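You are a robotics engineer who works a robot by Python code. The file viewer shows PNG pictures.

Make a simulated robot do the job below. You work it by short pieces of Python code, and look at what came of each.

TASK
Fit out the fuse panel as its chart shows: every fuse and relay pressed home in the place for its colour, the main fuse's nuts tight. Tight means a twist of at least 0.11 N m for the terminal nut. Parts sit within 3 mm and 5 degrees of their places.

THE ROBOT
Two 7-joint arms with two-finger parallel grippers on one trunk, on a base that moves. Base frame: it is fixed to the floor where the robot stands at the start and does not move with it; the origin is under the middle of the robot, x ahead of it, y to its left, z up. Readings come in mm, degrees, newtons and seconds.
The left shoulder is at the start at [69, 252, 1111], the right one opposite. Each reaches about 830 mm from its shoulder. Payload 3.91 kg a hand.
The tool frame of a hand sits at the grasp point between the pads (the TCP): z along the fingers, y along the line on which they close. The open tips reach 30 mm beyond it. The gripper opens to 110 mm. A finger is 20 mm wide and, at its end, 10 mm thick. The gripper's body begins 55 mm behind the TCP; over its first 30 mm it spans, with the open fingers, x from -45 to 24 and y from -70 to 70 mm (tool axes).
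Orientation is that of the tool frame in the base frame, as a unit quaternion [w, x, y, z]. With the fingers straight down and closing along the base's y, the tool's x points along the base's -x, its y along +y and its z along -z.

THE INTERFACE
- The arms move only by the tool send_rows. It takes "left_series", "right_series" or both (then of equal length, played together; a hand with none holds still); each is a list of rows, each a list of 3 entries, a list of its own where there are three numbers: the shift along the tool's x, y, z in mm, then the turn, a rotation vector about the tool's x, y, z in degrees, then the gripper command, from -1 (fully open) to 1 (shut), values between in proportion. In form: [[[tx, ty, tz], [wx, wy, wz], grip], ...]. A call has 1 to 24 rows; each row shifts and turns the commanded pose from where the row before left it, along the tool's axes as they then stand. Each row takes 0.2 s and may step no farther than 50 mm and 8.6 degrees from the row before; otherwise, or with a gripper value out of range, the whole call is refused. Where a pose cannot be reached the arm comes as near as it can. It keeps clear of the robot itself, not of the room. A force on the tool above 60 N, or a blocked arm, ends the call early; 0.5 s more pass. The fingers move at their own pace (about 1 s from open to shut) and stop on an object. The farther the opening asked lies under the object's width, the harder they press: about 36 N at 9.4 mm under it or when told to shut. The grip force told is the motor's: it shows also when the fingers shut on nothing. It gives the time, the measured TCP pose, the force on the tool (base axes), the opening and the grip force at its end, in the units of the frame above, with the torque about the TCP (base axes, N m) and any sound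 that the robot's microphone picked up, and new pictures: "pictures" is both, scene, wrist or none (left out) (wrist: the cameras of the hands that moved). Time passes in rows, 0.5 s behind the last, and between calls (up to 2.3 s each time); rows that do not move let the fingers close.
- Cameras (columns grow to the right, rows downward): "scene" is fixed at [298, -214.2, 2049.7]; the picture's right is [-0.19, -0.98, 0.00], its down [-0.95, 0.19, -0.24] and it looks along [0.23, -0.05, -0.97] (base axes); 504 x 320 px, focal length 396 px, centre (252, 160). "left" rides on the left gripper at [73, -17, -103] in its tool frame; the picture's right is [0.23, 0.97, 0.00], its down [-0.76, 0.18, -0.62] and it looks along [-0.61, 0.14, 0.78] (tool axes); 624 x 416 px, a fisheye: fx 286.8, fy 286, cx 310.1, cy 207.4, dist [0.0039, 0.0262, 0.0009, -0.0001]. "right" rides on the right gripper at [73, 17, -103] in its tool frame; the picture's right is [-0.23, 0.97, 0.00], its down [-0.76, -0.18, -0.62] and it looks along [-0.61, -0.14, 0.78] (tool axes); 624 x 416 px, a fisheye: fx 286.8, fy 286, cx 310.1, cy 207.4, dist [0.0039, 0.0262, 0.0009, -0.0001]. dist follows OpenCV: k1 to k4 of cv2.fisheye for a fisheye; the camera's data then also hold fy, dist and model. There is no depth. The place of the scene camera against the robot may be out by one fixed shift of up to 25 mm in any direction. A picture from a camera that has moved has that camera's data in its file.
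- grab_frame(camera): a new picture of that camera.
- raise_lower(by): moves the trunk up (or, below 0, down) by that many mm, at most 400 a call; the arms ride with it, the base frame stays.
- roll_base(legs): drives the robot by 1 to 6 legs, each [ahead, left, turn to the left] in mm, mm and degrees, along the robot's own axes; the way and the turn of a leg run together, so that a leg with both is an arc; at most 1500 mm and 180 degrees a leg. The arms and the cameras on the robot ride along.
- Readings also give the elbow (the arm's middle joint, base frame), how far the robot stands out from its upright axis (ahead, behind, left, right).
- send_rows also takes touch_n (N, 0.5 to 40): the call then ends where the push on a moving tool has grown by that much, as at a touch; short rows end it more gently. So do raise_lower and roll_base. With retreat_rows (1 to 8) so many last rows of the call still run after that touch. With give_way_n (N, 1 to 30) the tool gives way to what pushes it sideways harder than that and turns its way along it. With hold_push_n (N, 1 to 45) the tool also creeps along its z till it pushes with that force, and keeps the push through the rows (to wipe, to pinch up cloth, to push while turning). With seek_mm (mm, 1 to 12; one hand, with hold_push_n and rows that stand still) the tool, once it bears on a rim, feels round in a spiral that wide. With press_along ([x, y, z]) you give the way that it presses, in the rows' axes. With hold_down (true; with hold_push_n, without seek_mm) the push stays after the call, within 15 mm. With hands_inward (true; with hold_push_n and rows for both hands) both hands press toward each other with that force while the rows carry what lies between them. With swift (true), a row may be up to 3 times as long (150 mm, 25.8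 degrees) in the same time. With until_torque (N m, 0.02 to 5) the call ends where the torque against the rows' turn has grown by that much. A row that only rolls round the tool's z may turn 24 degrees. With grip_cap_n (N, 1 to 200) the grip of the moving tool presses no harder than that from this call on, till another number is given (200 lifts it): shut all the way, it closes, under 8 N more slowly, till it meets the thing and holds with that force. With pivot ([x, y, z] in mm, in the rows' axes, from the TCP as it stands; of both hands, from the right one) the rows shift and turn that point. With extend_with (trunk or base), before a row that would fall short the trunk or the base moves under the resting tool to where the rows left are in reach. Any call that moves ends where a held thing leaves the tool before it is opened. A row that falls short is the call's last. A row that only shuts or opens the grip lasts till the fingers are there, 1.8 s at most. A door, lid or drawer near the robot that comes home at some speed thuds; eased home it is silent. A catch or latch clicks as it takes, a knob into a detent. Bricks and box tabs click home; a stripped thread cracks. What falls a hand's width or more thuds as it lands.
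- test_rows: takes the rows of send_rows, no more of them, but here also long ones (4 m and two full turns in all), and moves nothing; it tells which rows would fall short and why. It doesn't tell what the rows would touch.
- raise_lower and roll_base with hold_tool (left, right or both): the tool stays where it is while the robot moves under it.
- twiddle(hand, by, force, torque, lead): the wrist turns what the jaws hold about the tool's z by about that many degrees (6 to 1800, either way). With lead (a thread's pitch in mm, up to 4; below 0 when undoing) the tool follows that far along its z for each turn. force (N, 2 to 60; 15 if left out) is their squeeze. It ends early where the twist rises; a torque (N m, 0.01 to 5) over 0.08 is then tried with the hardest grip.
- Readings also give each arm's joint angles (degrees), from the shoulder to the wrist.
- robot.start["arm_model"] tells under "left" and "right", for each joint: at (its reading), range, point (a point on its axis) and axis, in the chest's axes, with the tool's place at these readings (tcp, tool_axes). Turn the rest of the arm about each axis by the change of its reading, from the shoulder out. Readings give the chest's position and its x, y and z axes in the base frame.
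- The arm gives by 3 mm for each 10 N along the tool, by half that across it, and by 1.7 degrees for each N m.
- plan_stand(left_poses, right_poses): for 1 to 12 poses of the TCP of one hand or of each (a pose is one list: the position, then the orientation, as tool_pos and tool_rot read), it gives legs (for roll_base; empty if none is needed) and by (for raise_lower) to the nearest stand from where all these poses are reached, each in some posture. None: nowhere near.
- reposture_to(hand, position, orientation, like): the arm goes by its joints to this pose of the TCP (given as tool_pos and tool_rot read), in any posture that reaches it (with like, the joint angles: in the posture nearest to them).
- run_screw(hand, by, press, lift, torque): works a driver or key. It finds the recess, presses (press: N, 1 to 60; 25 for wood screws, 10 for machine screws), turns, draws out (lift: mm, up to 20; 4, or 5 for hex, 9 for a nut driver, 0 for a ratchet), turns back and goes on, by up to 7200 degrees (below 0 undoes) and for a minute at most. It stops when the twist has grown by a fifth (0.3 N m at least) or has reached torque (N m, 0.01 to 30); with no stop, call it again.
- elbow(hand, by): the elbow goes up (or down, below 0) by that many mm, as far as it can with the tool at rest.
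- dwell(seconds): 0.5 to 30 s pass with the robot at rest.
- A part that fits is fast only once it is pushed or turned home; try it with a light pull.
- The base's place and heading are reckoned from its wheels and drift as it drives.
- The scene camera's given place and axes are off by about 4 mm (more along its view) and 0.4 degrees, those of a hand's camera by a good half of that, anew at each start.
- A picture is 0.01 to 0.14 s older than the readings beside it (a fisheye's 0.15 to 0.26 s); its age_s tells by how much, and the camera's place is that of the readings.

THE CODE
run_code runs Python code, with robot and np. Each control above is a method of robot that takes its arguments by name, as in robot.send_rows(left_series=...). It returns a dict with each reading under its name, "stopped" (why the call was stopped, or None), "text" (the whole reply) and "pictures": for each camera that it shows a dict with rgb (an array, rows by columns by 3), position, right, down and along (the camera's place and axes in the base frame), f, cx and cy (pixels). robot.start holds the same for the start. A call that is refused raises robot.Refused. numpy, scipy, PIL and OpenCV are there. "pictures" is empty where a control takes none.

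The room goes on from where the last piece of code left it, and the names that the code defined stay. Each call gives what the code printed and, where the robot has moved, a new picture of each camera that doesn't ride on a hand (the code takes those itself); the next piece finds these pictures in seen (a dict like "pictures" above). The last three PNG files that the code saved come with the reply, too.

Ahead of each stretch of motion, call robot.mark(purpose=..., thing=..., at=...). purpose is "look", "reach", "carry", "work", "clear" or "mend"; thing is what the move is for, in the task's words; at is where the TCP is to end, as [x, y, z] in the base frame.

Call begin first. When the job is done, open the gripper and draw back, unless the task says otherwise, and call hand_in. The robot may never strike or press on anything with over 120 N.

Request:
begin()

```text
The code runs in /workdir/runs/start0.
t: 0.0
left_tool_pos: [354.1, 90.4, 1152.7]
left_tool_rot: [-0.001, -0.001, 1.0, -0.001]
left_contact_force: [0.3, 0.2, 0.5]
left_moment: [-0.04, -0.02, -0.01]
left_grip_width: 109.9
left_grasp_force: 0.1
left_joint angles: [132.7, 24.0, -60.8, 113.4, -62.2, 115.2, -80.8]
left_elbow: [369.9, 362.6, 1198.9]
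right_tool_pos: [350.1, -253.2, 1203.0]
right_tool_rot: [0.0, 0.0, 1.0, 0.0]
right_contact_force: [-0.4, 0.4, 0.8]
right_moment: [0.02, -0.02, -0.03]
right_grip_width: 110.2
right_grasp_force: 0.1
right_joint angles: [20.1, 136.4, 43.3, 114.2, -37.0, 91.7, -132.6]
right_elbow: [128.9, -465.9, 1359.6]
trunk travel left (down, up): [-375.0, 139.0]
robot x, y, heading: [4.6, -3.5, -0.1]
stands out: [442.0, 300.0, 435.0, 546.0]
chest position: [52.2, -0.2, 1120.1]
chest axes: [[0.8749, 0.0, -0.4843], [0.0, 1.0, 0.0], [0.4843, 0.0, 0.8749]]
at 0 s; pictures: scene
```

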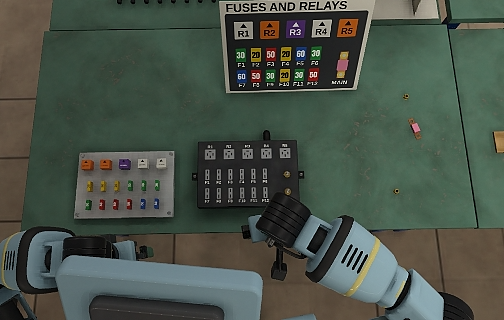

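```python
from PIL import Image
import json
print({k:(v if k not in('pictures',) else None) for k,v in robot.start.items()})
for c in ['scene','left','right']:
    r=robot.grab_frame(camera=c)
    p=r['pictures'][c]
    print(c,{k:v for k,v in p.items() if k!='rgb'})
    im=Image.fromarray(p['rgb'])
    s=3 if c=='scene' else 2
    im.resize((im.width*s,im.height*s),Image.LANCZOS).save(f'{c}0.png')
```

```text
{'stopped': None, 'text': 't: 0.0\nleft_tool_pos: [354.1, 90.4, 1152.7]\nleft_tool_rot: [-0.001, -0.001, 1.0, -0.001]\nleft_contact_force: [0.3, 0.2, 0.5]\nleft_moment: [-0.04, -0.02, -0.01]\nleft_grip_width: 109.9\nleft_grasp_force: 0.1\nleft_joint angles: [132.7, 24.0, -60.8, 113.4, -62.2, 115.2, -80.8]\nleft_elbow: [369.9, 362.6, 1198.9]\nright_tool_pos: [350.1, -253.2, 1203.0]\nright_tool_rot: [0.0, 0.0, 1.0, 0.0]\nright_contact_force: [-0.4, 0.4, 0.8]\nright_moment: [0.02, -0.02, -0.03]\nright_grip_width: 110.2\nright_grasp_force: 0.1\nright_joint angles: [20.1, 136.4, 43.3, 114.2, -37.0, 91.7, -132.6]\nright_elbow: [128.9, -465.9, 1359.6]\ntrunk travel left (down, up): [-375.0, 139.0]\nrobot x, y, heading: [4.6, -3.5, -0.1]\nstands out: [442.0, 300.0, 435.0, 546.0]\nchest position: [52.2, -0.2, 1120.1]\nchest axes: [[0.8749, 0.0, -0.4843], [0.0, 1.0, 0.0], [0.4843, 0.0, 0.8749]]', 't': 0.0, 'left_tool_pos': [354.1, 90.4, 1152.7], 'left_tool_rot': [-0.001, -0.001, 1.0, -0.001], 'left_contact_force': [0.3, 0.2, 0.5], 'left_moment': [-0.04, -0.02, -0.01], 'left_grip_width': 109.9, 'left_grasp_force': 0.1, 'left_joint angles': [132.7, 24.0, -60.8, 113.4, -62.2, 115.2, -80.8], 'left_elbow': [369.9, 362.6, 1198.9], 'right_tool_pos': [350.1, -253.2, 1203.0], 'right_tool_rot': [0.0, 0.0, 1.0, 0.0], 'right_contact_force': [-0.4, 0.4, 0.8], 'right_moment': [0.02, -0.02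, -0.03], 'right_grip_width': 110.2, 'right_grasp_force': 0.1, 'right_joint angles': [20.1, 136.4, 43.3, 114.2, -37.0, 91.7, -132.6], 'right_elbow': [128.9, -465.9, 1359.6], 'trunk travel left (down, up)': [-375.0, 139.0], 'robot x, y, heading': [4.6, -3.5, -0.1], 'stands out': [442.0, 300.0, 435.0, 546.0], 'chest position': [52.2, -0.2, 1120.1], 'chest axes': [[0.8749, 0.0, -0.4843], [0.0, 1.0, 0.0], [0.4843, 0.0, 0.8749]], 'pictures': None, 'arm_model': {'left': {'at': [132.74, 24.03, -60.78, 113.4, -62.18, 115.16, -80.84], 'range': [[-66.0, 170.0], [-23.0, 147.0], [-147.0, 147.0], [2.0, 144.0], [-164.0, 164.0], [-115.0, 115.0], [-172.0, 172.0]], 'point': [[20.0, 182.0, 0.0], [20.0, 252.0, 0.0], [87.0, 292.7, 61.9], [241.1, 363.6, 224.3], [226.2, 277.5, 278.4], [157.1, 90.9, 341.9], [183.7, 90.8, 293.8]], 'axis': [[0.0, -1.0, 0.0], [-0.6786, 0.0, 0.7345], [-0.6708, -0.4072, -0.6198], [0.7383, -0.4458, -0.5061], [0.3309, 0.8933, -0.3042], [0.8643, -0.1575, 0.4776], [-0.4835, 0.0012, 0.8754]], 'slides': [False, False, False, False, False, False, False], 'tcp': [249.0, 90.7, 175.6], 'tool_axes': [[-0.8754, -0.0018, -0.4835], [-0.001, 1.0, -0.0019], [0.4835, -0.0012, -0.8754]]}, 'right': {'at': [20.13, 136.41, 43.32, 114.25, -36.96, 91.73, -132.55], 'range': [[-66.0, 170.0], [-23.0, 147.0], [-147.0, 147.0], [2.0, 144.0], [-164.0, 164.0], [-115.0, 115.0], [-172.0, 172.0]], 'point': [[20.0, -182.0, 0.0], [20.0, -252.0, 0.0], [-4.9, -320.8, 67.9], [-47.3, -466.5, 247.2], [8.9, -406.9, 309.1], [129.4, -253.1, 383.1], [156.1, -253.1, 334.9]], 'axis': [[0.0, -1.0, 0.0], [-0.9389, 0.0, -0.3441], [-0.2493, -0.6894, 0.6801], [-0.8168, 0.5269, 0.2348], [0.5767, 0.7363, 0.3539], [-0.6445, 0.6763, -0.3567], [0.4844, 0.0001, -0.8749]], 'slides': [False, False, False, False, False, False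, False], 'tcp': [221.5, -253.1, 216.8], 'tool_axes': [[-0.8749, 0.0, -0.4844], [0.0, 1.0, 0.0001], [0.4844, 0.0001, -0.8749]]}}}
scene {'position': array([ 298. , -214.2, 2049.7]), 'right': array([-0.1918, -0.9814,  0.    ]), 'down': array([-0.9532,  0.1863, -0.2381]), 'along': array([ 0.2337, -0.0457, -0.9712]), 'f': 396.4, 'cx': 252.0, 'cy': 160.0, 'age_s': 0.069}
left {'position': array([ 279.7,   74.1, 1256.4]), 'right': array([-0.2308,  0.9729, -0.0014]), 'down': array([0.7616, 0.1816, 0.6222]), 'along': array([ 0.6056,  0.1425, -0.7829]), 'f': 286.8, 'cx': 310.1, 'cy': 207.4, 'fy': 286.0, 'dist': array([ 0.0039,  0.0262,  0.0009, -0.0001]), 'model': 'fisheye', 'age_s': 0.246}
right {'position': array([ 278.1, -236.3, 1304.6]), 'right': array([2.290e-01, 9.734e-01, 4.000e-04]), 'down': array([ 0.7613, -0.1794,  0.6231]), 'along': array([ 0.6066, -0.1424, -0.7821]), 'f': 286.8, 'cx': 310.1, 'cy': 207.4, 'fy': 286.0, 'dist': array([ 0.0039,  0.0262,  0.0009, -0.0001]), 'model': 'fisheye', 'age_s': 0.217}
at 0 s; pictures: scene0.png, left0.png, right0.png
```

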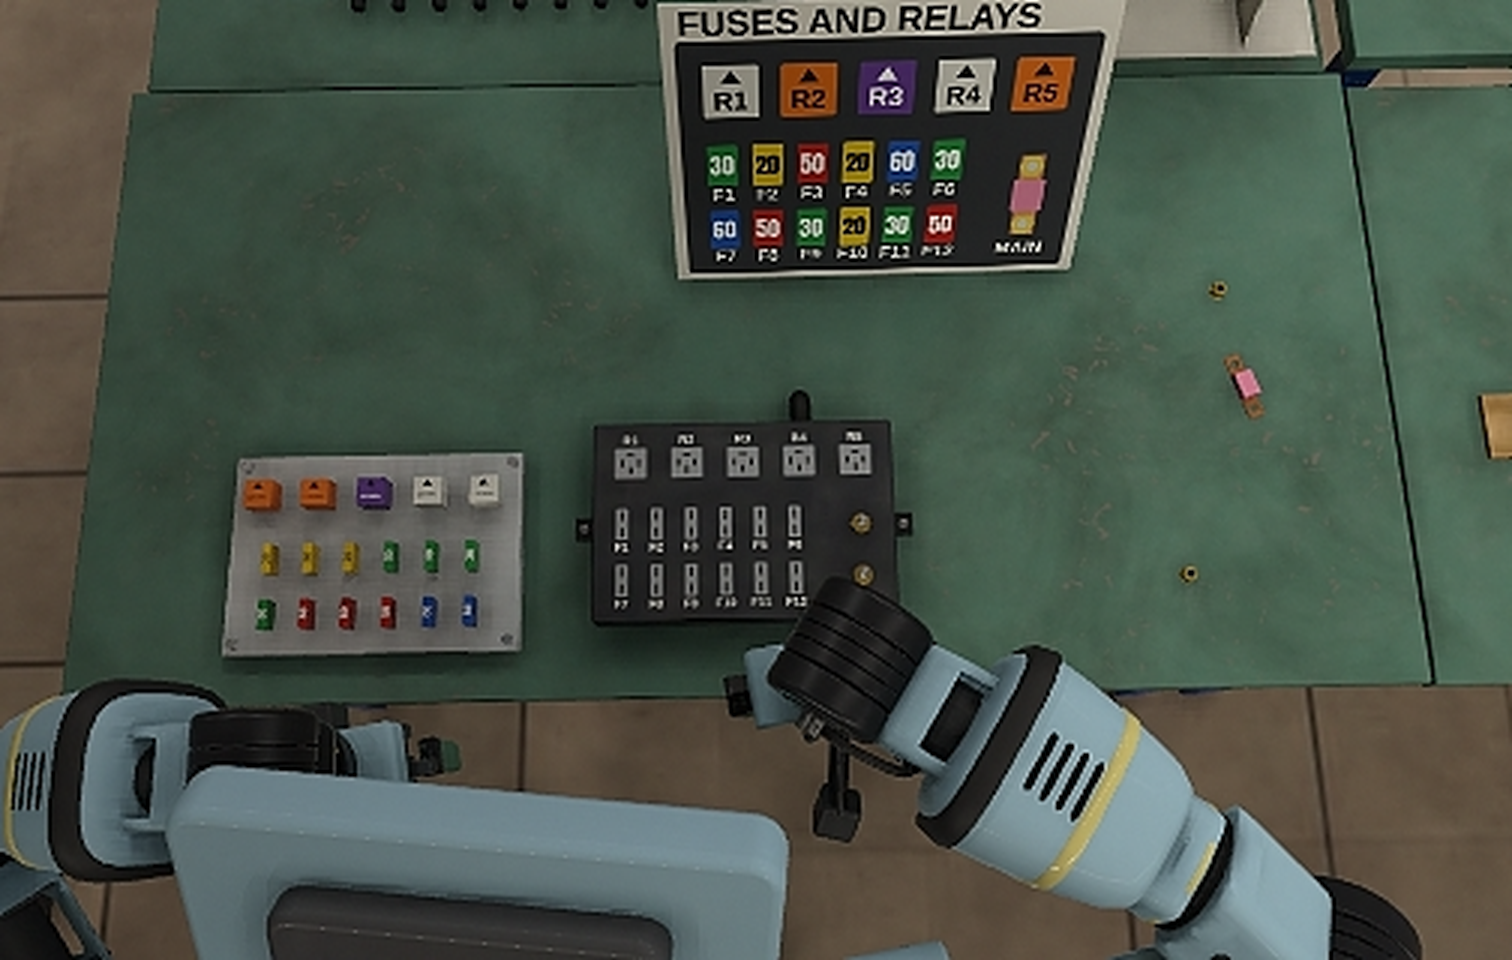

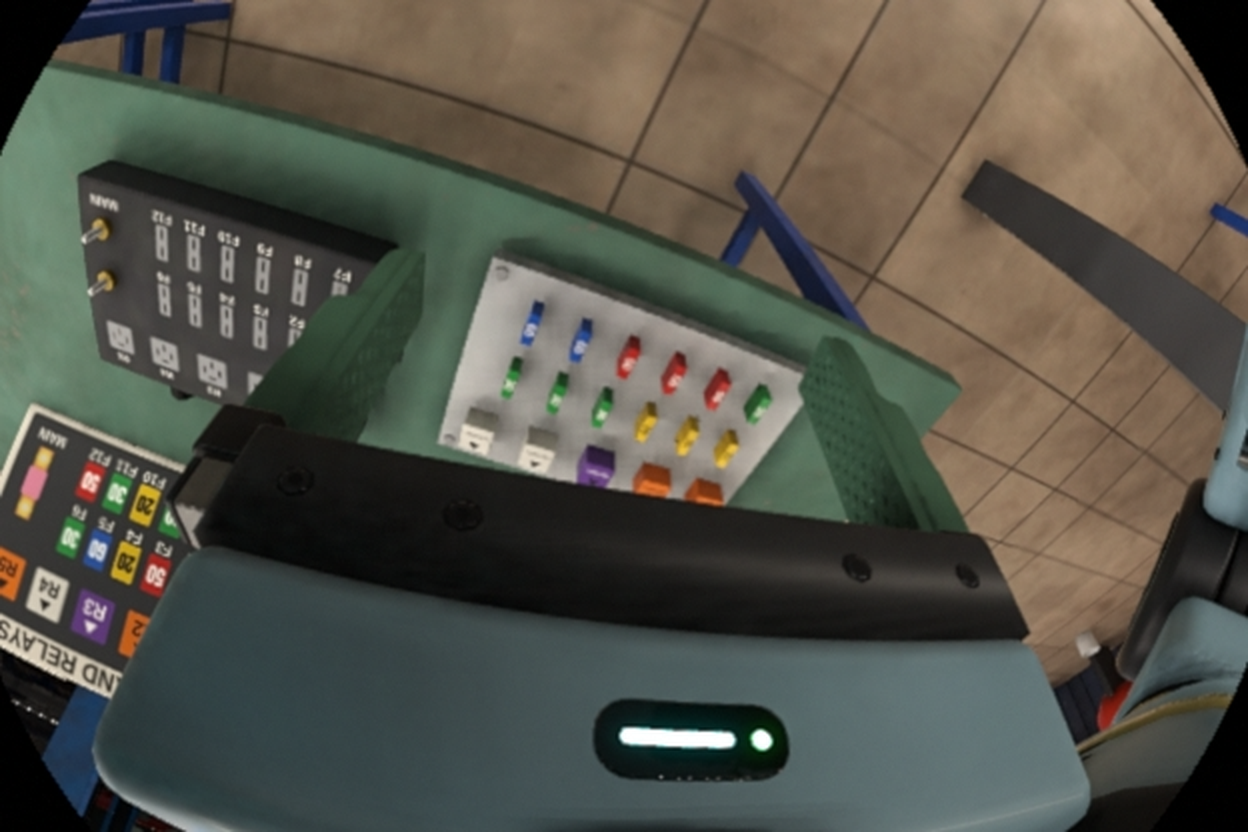

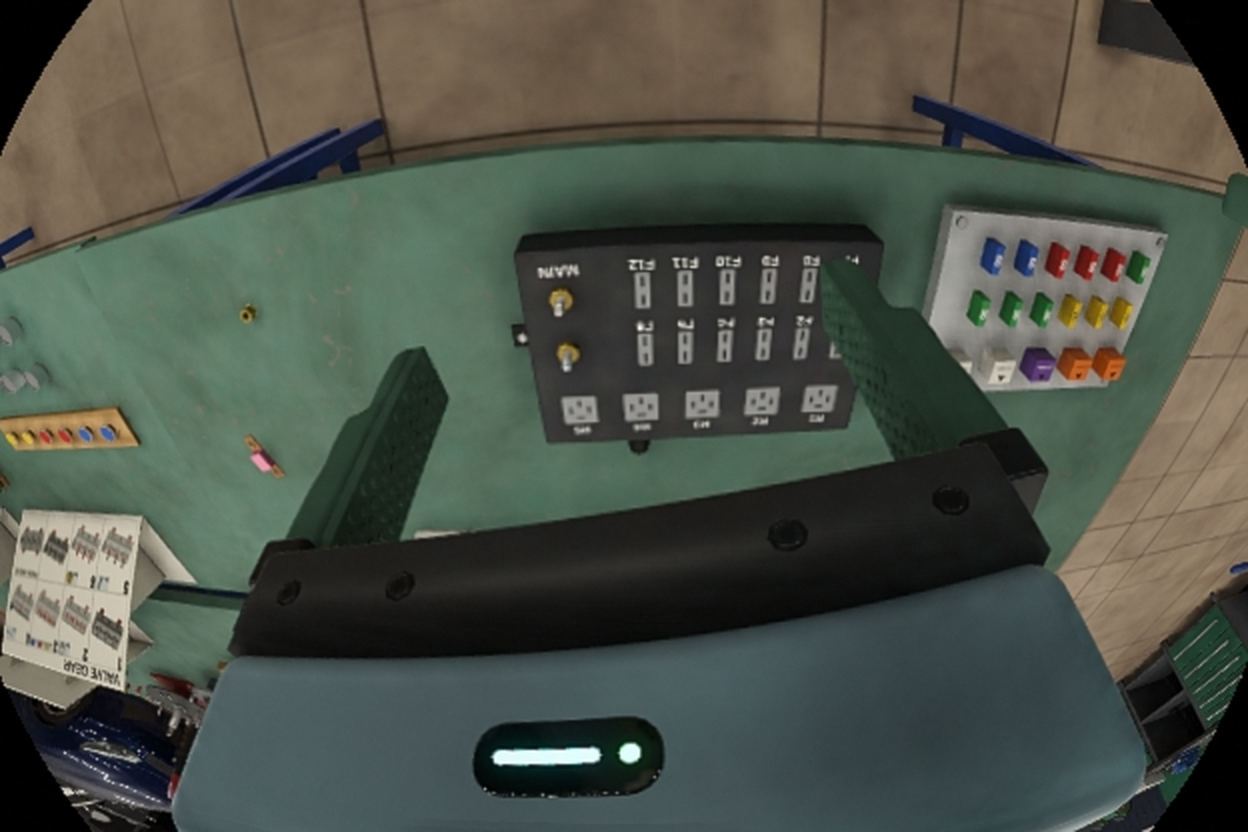

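```python
import cv2
from scipy.spatial.transform import Rotation as Rot
from scipy.optimize import least_squares
from PIL import ImageDraw
P0={c:robot.grab_frame(camera=c)['pictures'][c] for c in ['scene','left','right']}
def camR(p):
    R=np.array([p['right'],p['down'],p['along']],float).T
    U,S,Vt=np.linalg.svd(R); return U@Vt
def proj(p,X):
    X=np.atleast_2d(np.array(X,float))
    Xc=(X-p['position'])@camR(p)
    if p.get('model')=='fisheye':
        r=np.hypot(Xc[:,0],Xc[:,1]); th=np.arctan2(r,Xc[:,2]); k=p['dist']
        td=th*(1+k[0]*th**2+k[1]*th**4+k[2]*th**6+k[3]*th**8)
        s=td/np.maximum(r,1e-9)
        return np.c_[p['f']*Xc[:,0]*s+p['cx'],p['fy']*Xc[:,1]*s+p['cy']]
    return np.c_[p['f']*Xc[:,0]/Xc[:,2]+p['cx'],p['f']*Xc[:,1]/Xc[:,2]+p['cy']]
def ray(p,uv):
    u,v=uv
    if p.get('model')=='fisheye':
        a=(u-p['cx'])/p['f']; b=(v-p['cy'])/p['fy']; td=np.hypot(a,b); th=td; k=p['dist']
        for i in range(20):
            th-= (th*(1+k[0]*th**2+k[1]*th**4+k[2]*th**6+k[3]*th**8)-td)/(1+3*k[0]*th**2+5*k[1]*th**4+7*k[2]*th**6+9*k[3]*th**8)
        d=np.array([a/td*np.sin(th),b/td*np.sin(th),np.cos(th)])
    else:
        d=np.array([(u-p['cx'])/p['f'],(v-p['cy'])/p['f'],1]); d/=np.linalg.norm(d)
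    return camR(p)@d
def onz(p,uv,z):
    d=ray(p,uv); return p['position']+d*(z-p['position'][2])/d[2]
def tri(obs):
    A=np.zeros((3,3));b=np.zeros(3)
    for p,uv in obs:
        d=ray(p,uv);M=np.eye(3)-np.outer(d,d);A+=M;b+=M@p['position']
    X=np.linalg.solve(A,b)
    return X,[np.round(proj(p,X)[0]-uv,1) for p,uv in obs]
def crop(p,box,s,name,grid=10,pts=None,gamma=1.0):
    rgb=p['rgb']
    if gamma!=1: rgb=(255*(rgb/255.)**gamma).astype(np.uint8)
    im=Image.fromarray(rgb).crop(box); im=im.resize((im.width*s,im.height*s),Image.BICUBIC)
    d=ImageDraw.Draw(im)
    if grid:
        for u in range((box[0]//grid+1)*grid,box[2],grid):
            x=(u-box[0]+.5)*s; d.line([x,0,x,8],fill='yellow'); d.text((x-8,9),str(u),fill='yellow')
        for v in range((box[1]//grid+1)*grid,box[3],grid):
            y=(v-box[1]+.5)*s; d.line([0,y,8,y],fill='yellow'); d.text((10,y-5),str(v),fill='yellow')
    if pts is not None:
        for u,v in pts:
            x=(u-box[0]+.5)*s;y=(v-box[1]+.5)*s
            d.line([x-4,y,x+4,y],fill='cyan');d.line([x,y-4,x,y+4],fill='cyan')
    im.save(name)
def ortho(p,z,xr,yr,res,name=None,gamma=1.0,grid=10,pts=None):
    # top view: image right = -y, image down = -x
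    xs=np.arange(xr[1],xr[0],-res); ys=np.arange(yr[1],yr[0],-res)
    X,Y=np.meshgrid(xs,ys,indexing='ij')
    uv=proj(p,np.c_[X.ravel(),Y.ravel(),np.full(X.size,z)]).astype(np.float32)
    out=cv2.remap(p['rgb'],uv[:,0].reshape(X.shape),uv[:,1].reshape(X.shape),cv2.INTER_CUBIC)
    if gamma!=1: out=(255*(out/255.)**gamma).astype(np.uint8)
    if name:
        im=Image.fromarray(out); d=ImageDraw.Draw(im)
        for y in range(int(np.ceil(yr[0]/grid))*grid,int(yr[1]),grid):
            c=(yr[1]-y)/res; d.line([c,0,c,8],fill='yellow'); d.text((c-8,9),str(y),fill='yellow')
        for x in range(int(np.ceil(xr[0]/grid))*grid,int(xr[1]),grid):
            c=(xr[1]-x)/res; d.line([0,c,8,c],fill='yellow'); d.text((10,c-5),str(x),fill='yellow')
        if pts is not None:
            for q in pts:
                x=(yr[1]-q[1])/res;y=(xr[1]-q[0])/res
                d.line([x-5,y,x+5,y],fill='cyan');d.line([x,y-5,x,y+5],fill='cyan')
        im.save(name)
    return out
crop(P0['scene'],(65,120,315,230),6,'a.png',gamma=.7)
crop(P0['right'],(245,90,595,240),4,'b.png',grid=20,gamma=.8)
crop(P0['left'],(30,70,420,270),4,'c.png',grid=20)
```

```text
at 0 s; pictures: a.png, b.png, c.png
```

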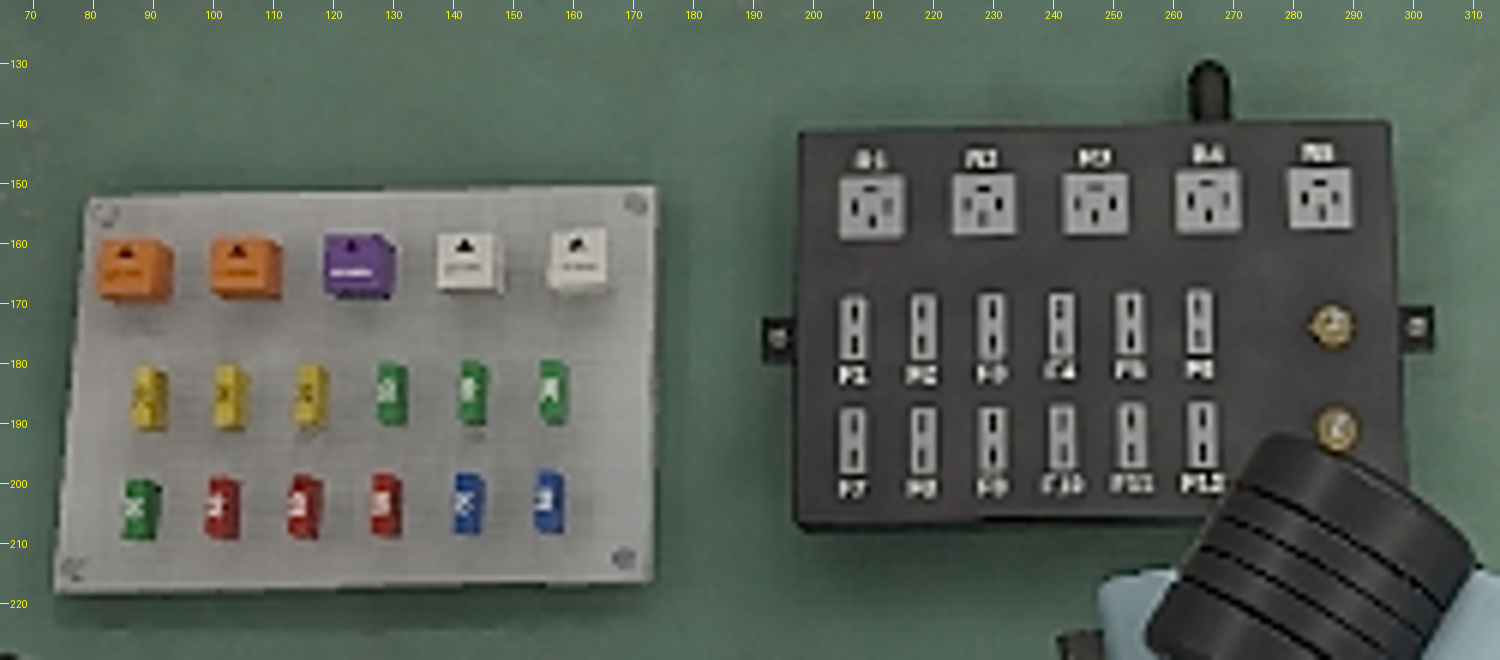

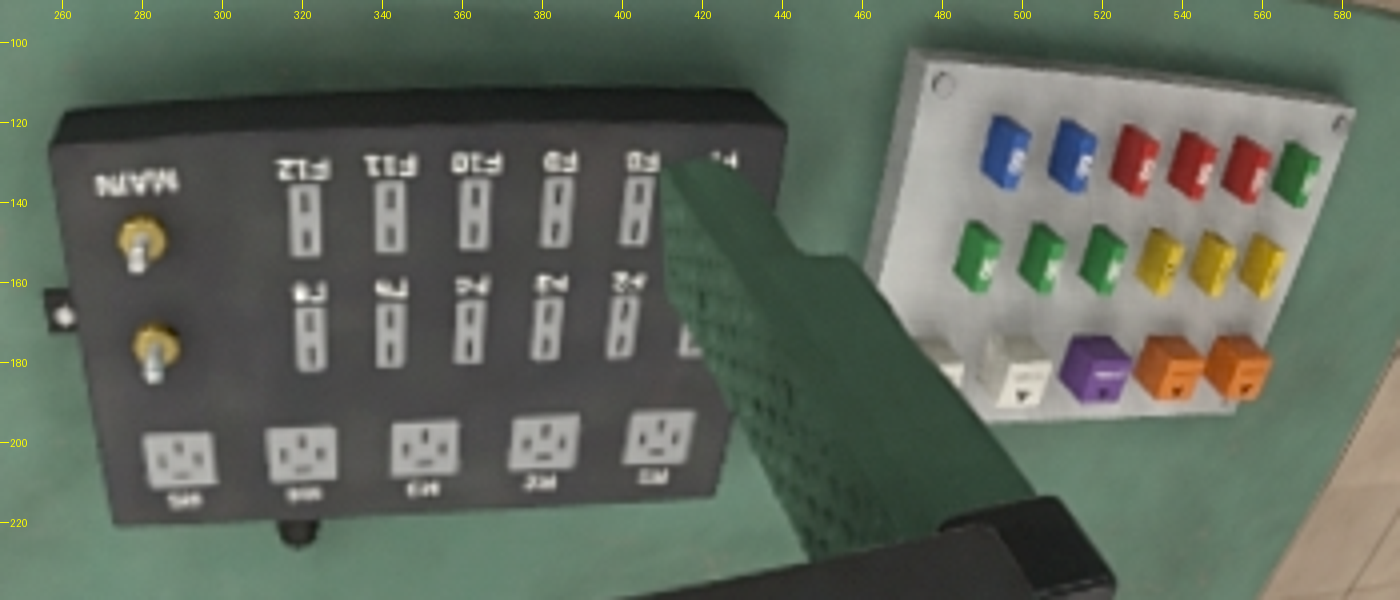

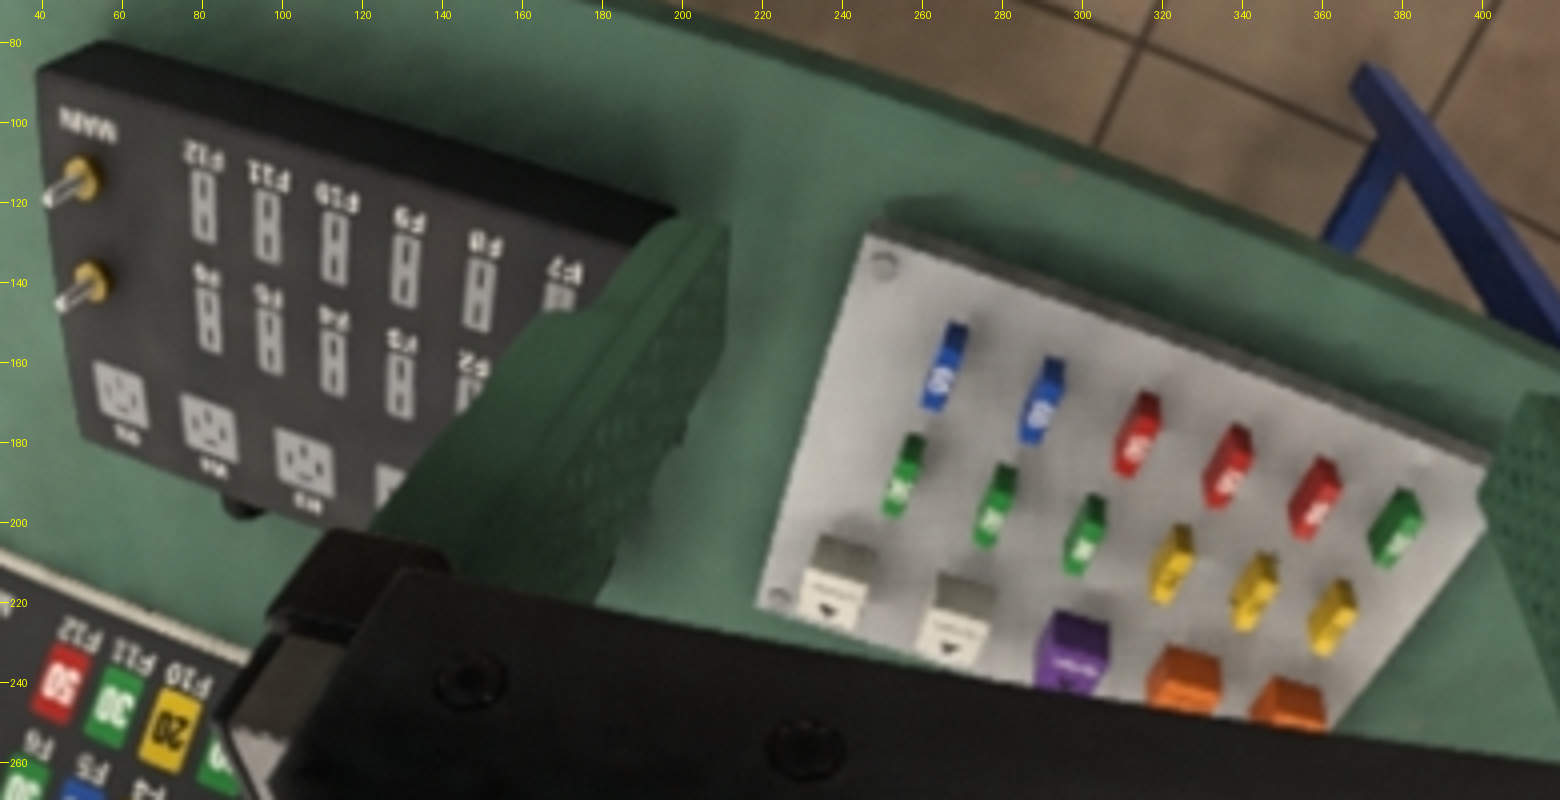

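```python
def S(x,y): return (65+x/6-.5,120+y/6-.5)
def Rr(x,y): return (245+x/4-.5,90+y/4-.5)
def L(x,y): return (30+x/4-.5,70+y/4-.5)
s,r,l=P0['scene'],P0['right'],P0['left']
F={'F12':(S(1202,436),Rr(305,220),L(204,206)),
'F6':(S(1199,323),Rr(311,339),L(208,320)),
'F9':(S(992,439),Rr(557,212),L(405,271)),
'F3':(S(991,326),Rr(546,329),L(400,386)),
'R5':(S(1320,198),Rr(180,460),L(121,396)),
'R3':(S(1096,203),Rr(425,448),L(304,463)),
'screwNR':(S(623,558),Rr(943,84),L(884,265)),
'trayNR':(S(653,581),Rr(920,58),L(866,234)),
'blueTop':(S(547,503),Rr(1016,165),L(940,382)),
'greenTop':(S(552,392),Rr(988,268),L(899,489)),
'whiteTri':(S(465,246),Rr(1022,396),L(950,649)),
'stud1':(S(1336,432),Rr(137,266),L(48,201)),
'stud2':(S(1333,326),Rr(153,377),L(61,306)),
}
for k,(a,b,c) in F.items():
    X,e=tri([(r,b),(l,c)]); X2,e2=tri([(s,a),(r,b),(l,c)])
    print(k,X.round(1),e,'scene err',(proj(s,X)[0]-a).round(1),(onz(s,a,X[2])-X).round(1))
```

```text
F12 [ 477.  -265.9  888.9] [array([-0.3, -1. ]), array([-0.1,  1. ])] scene err [-7.3  0.4] [ -3.1 -21.4   0. ]
F6 [ 531.9 -275.1  890.2] [array([-0.3, -1. ]), array([-0.1,  1. ])] scene err [-7.3  0.7] [ -2.2 -21.9   0. ]
F9 [ 494.6 -164.9  888.5] [array([-0.3, -1.1]), array([-0.1,  1.1])] scene err [-7.   0.6] [ -2.3 -20.5  -0. ]
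F3 [ 550.7 -174.9  887.7] [array([-0.2, -0.9]), array([-0.1,  1. ])] scene err [-6.8  0.6] [ -2.1 -20.2   0. ]
R5 [ 583.4 -347.1  889.4] [array([-0.2, -0.6]), array([-0.1,  0.6])] scene err [-7.5  0.7] [ -2.1 -22.7   0. ]
R3 [ 602.1 -236.3  889.1] [array([-0.2, -0.8]), array([-0.1,  0.8])] scene err [-7.3  0.8] [ -1.6 -22.1   0. ]
screwNR [474.8  26.2 859.9] [array([-0.3, -1.4]), array([-0.3,  1.7])] scene err [-6.5  0.8] [ -1.3 -19.5   0. ]
trayNR [464.5  16.9 854.6] [array([-0.2, -0.8]), array([-0.1,  1. ])] scene err [-7.6 -0. ] [ -4.4 -22.4   0. ]
blueTop [509.4  56.2 880.6] [array([-0.3, -1.5]), array([-0.2,  1.8])] scene err [-7.1 -0.3] [ -4.9 -20.5   0. ]
greenTop [562.3  46.8 881.1] [array([-0.3, -1.2]), array([-0.2,  1.4])] scene err [-7.2  0.2] [ -3.4 -21.1  -0. ]
whiteTri [643.7  79.6 883.3] [array([-0.3, -0.9]), array([-0.1,  1. ])] scene err [-7.1  0.5] [ -2.6 -21.4  -0. ]
stud1 [ 467.6 -330.3  917.4] [array([-0.3, -1. ]), array([-0.1,  0.9])] scene err [-7.  -1.6] [ -8.5 -18.8   0. ]
stud2 [ 517.9 -338.6  917.8] [array([-0.3, -1. ]), array([-0.1,  1. ])] scene err [-7.3 -1.3] [ -7.7 -20.1   0. ]
at 0 s; pictures: none, as the robot has not moved
```

```python
sc=dict(P0['scene']); sc['position']=sc['position']+np.array([2.5,21.3,0])
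ortho(sc,889,(410,720),(-420,-20),.3,'a.png',gamma=.8,grid=20)
ortho(r,889,(410,720),(-420,-20),.3,'b.png',gamma=.8,grid=20)
ortho(sc,882,(440,740),(-30,350),.3,'c.png',gamma=.8,grid=20)
```

```text
at 0 s; pictures: a.png, b.png, c.png
```

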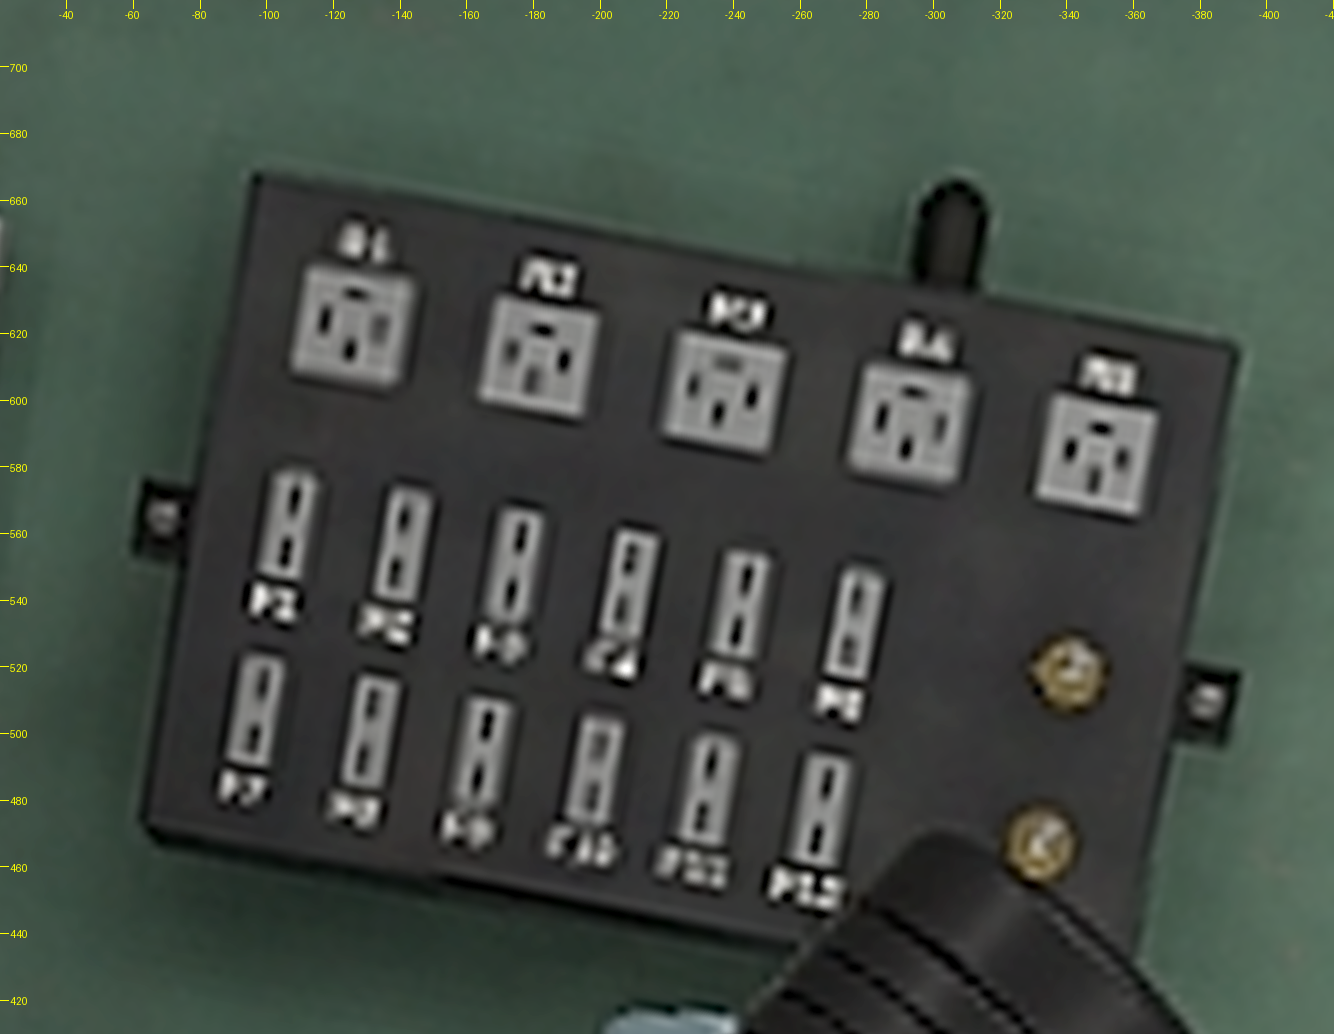

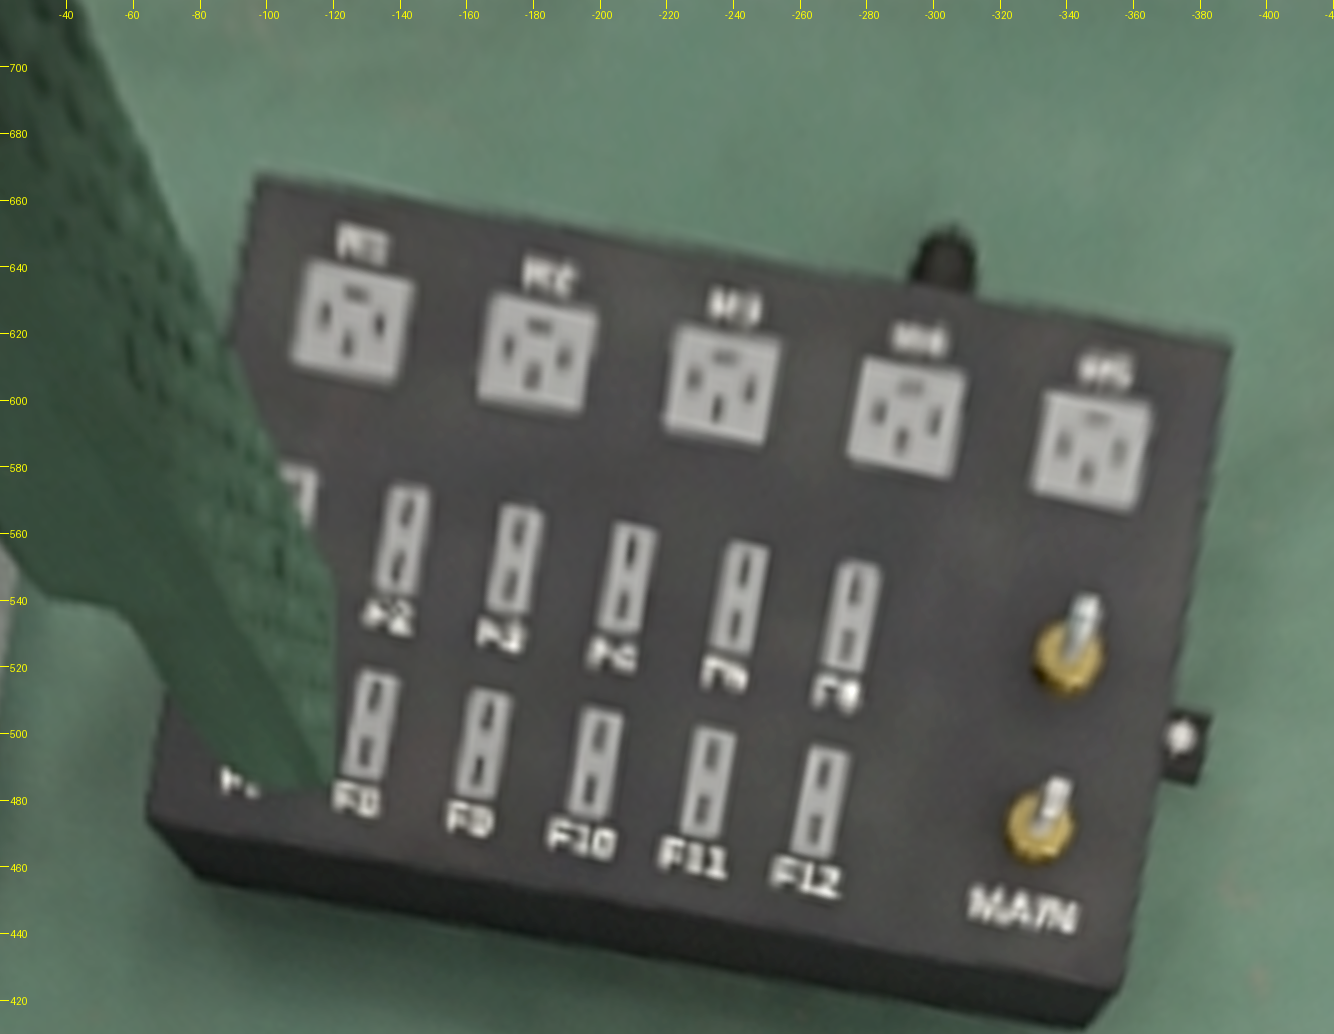

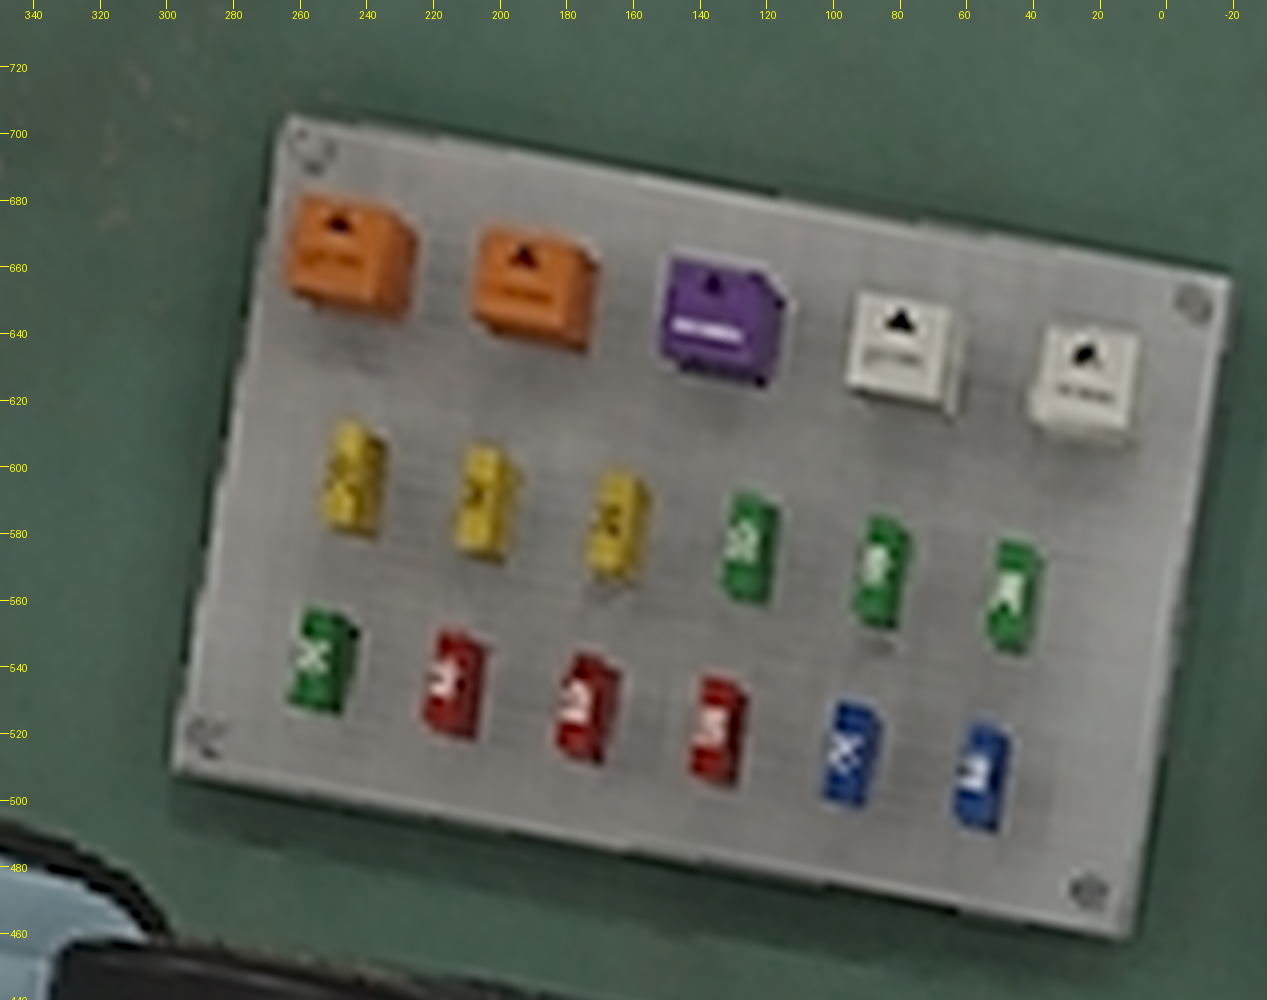

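```python
crop(P0['scene'],(380,80,440,205),9,'a.png',gamma=.8)
crop(P0['right'],(105,140,165,250),9,'b.png',gamma=.8)
for nm,a,b in [('nutNear',(1189/3-.5,574/3-.5),(248/2-.5,313/2-.5)),('main',(1246/3-.5,384/3-.5),(262/2-.5,461/2-.5))]:
    X,e=tri([(sc,a),(r,b)]);print(nm,X.round(1),e)
for nm,a in [('nutFar',(1218/3-.5,290/3-.5)),('edgeL',(64/3,696/3)),('edgeM',(600/3,701/3)),('edgeR',(1430/3,685/3)),('chartBL',(679/3,279/3)),('chartBR',(1070/3,270/3))]:
    print(nm,onz(sc,a,846).round(1))
X,e=tri([(sc,S(1417,326)),(r,Rr(64,315))]);print('lug',X.round(1),e)
```

```text
nutNear [ 412.1 -663.2  845.7] [array([-0.5, -0.6]), array([-0.8, -0.7])]
main [ 596.5 -776.7  849.5] [array([-0.6, -0.5]), array([-0.8, -0.5])]
nutFar [ 704.3 -780.9  846. ]
edgeL [504.8 470.7 846. ]
edgeM [397.4 -53.4 846. ]
edgeR [ 253.7 -870.5  846. ]
chartBL [ 827.  -210.5  846. ]
chartBR [ 755.7 -630.4  846. ]
lug [ 517.  -387.1  853.1] [array([-0.3, -0.1]), array([-0.5, -0.1])]
at 0 s; pictures: a.png, b.png
```

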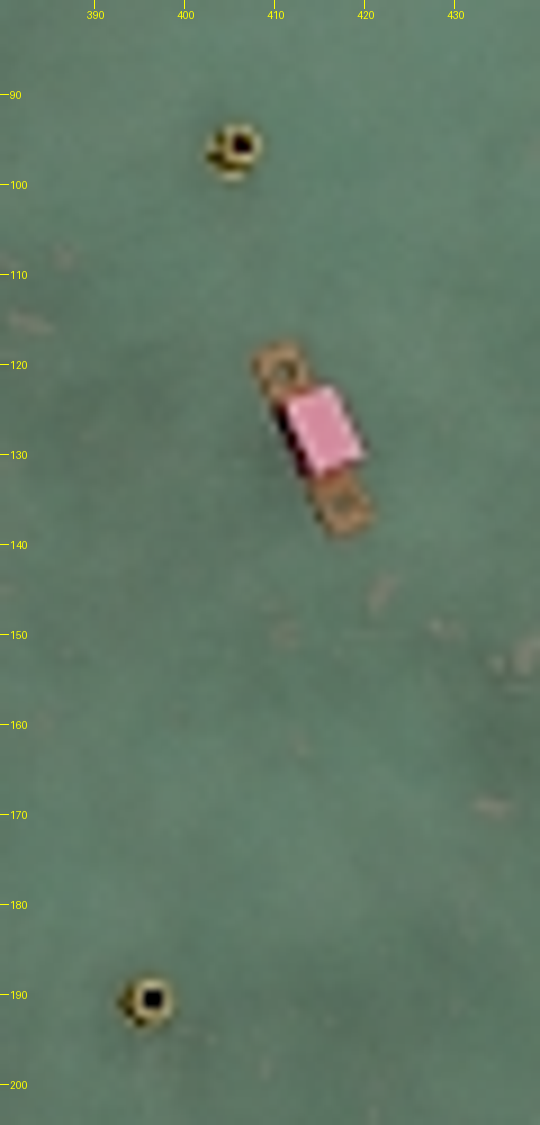

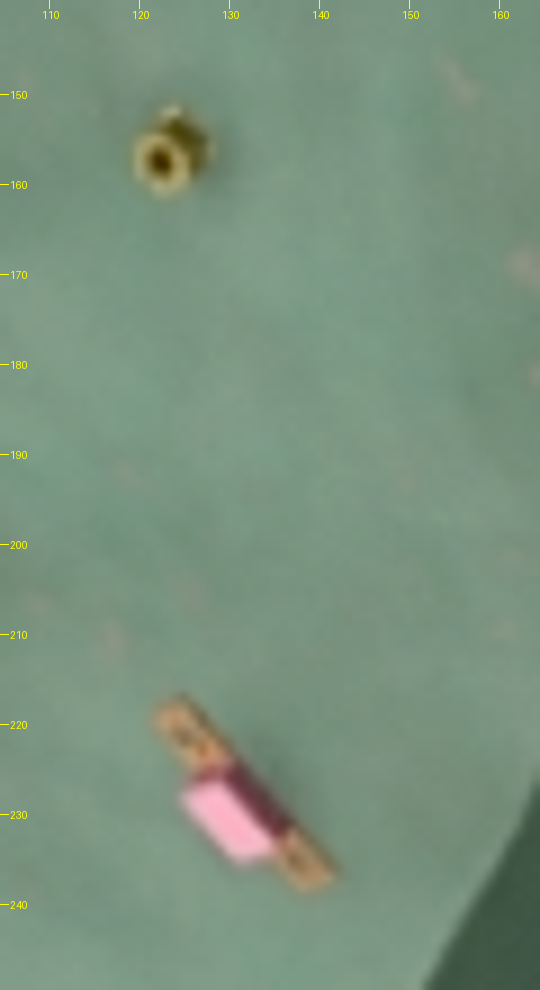

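```python
def Rdown(yaw):
    return Rot.from_euler('z',yaw,degrees=True)*Rot.from_matrix(np.diag([-1,1,-1.]))
def q(R):
    x,y,z,w=R.as_quat(); return [w,x,y,z]
def Rq(qq): return Rot.from_quat([qq[1],qq[2],qq[3],qq[0]])
def pose(p,yaw): return [list(map(float,p)),q(Rdown(yaw))]
Lp=[pose(p,-10) for p in [(667,247,895),(667,247,980),(543,256,895),(583,-347,925),(583,-347,980),(477,-266,925),(505,-97,925),(509,56,895)]]
Rp=[pose((412,-663,872),-10),pose((704,-781,872),-10),pose((596,-777,872),10),pose((468,-330,930),-10),pose((518,-339,930),-10),pose((518,-339,990),-10)]
for a,b in [(Lp,Rp),(Lp,None),(None,Rp)]:
    try:
        kw={}
        if a: kw['left_poses']=[x[0]+x[1] for x in a]
        if b: kw['right_poses']=[x[0]+x[1] for x in b]
        o=robot.plan_stand(**kw); print({k:v for k,v in o.items() if k!='pictures'})
    except Exception as e: print('ERR',e)
for uv in [(382,125),(340,135),(350,165),(170,215),(915,100),(955,140),(1090,165)]:
    print(uv,onz(r,(uv[0]/2,uv[1]/2),30).round(0))
for uv in [(745,178),(735,255),(860,320),(228,10),(170,80),(130,70)]:
    print(uv,onz(l,(uv[0]/2,uv[1]/2),30).round(0))
```

```text
{'stopped': None, 'text': 'legs: [[225.0, -225.0, 0.0]]\nby: 100.0', 'legs': [[225.0, -225.0, 0.0]], 'by': 100.0}
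{'stopped': None, 'text': 'legs: [[150.0, -225.0, 0.0]]\nby: 0.0', 'legs': [[150.0, -225.0, 0.0]], 'by': 0.0}
{'stopped': None, 'text': 'legs: [[150.0, -225.0, 0.0]]\nby: -100.0', 'legs': [[150.0, -225.0, 0.0]], 'by': -100.0}
(382, 125) [ 331. -798.   30.]
(340, 135) [ 315. -907.   30.]
(350, 165) [ 392. -912.   30.]
(170, 215) [  304. -1504.    30.]
(915, 100) [530. 391.  30.]
(955, 140) [635. 497.  30.]
(1090, 165) [726. 939.  30.]
(745, 178) [525. 409.  30.]
(735, 255) [707. 446.  30.]
(860, 320) [783. 823.  30.]
(228, 10) [ 326. -796.   30.]
(170, 80) [ 490. -970.   30.]
(130, 70) [  465. -1101.    30.]
at 0 s; pictures: scene
```

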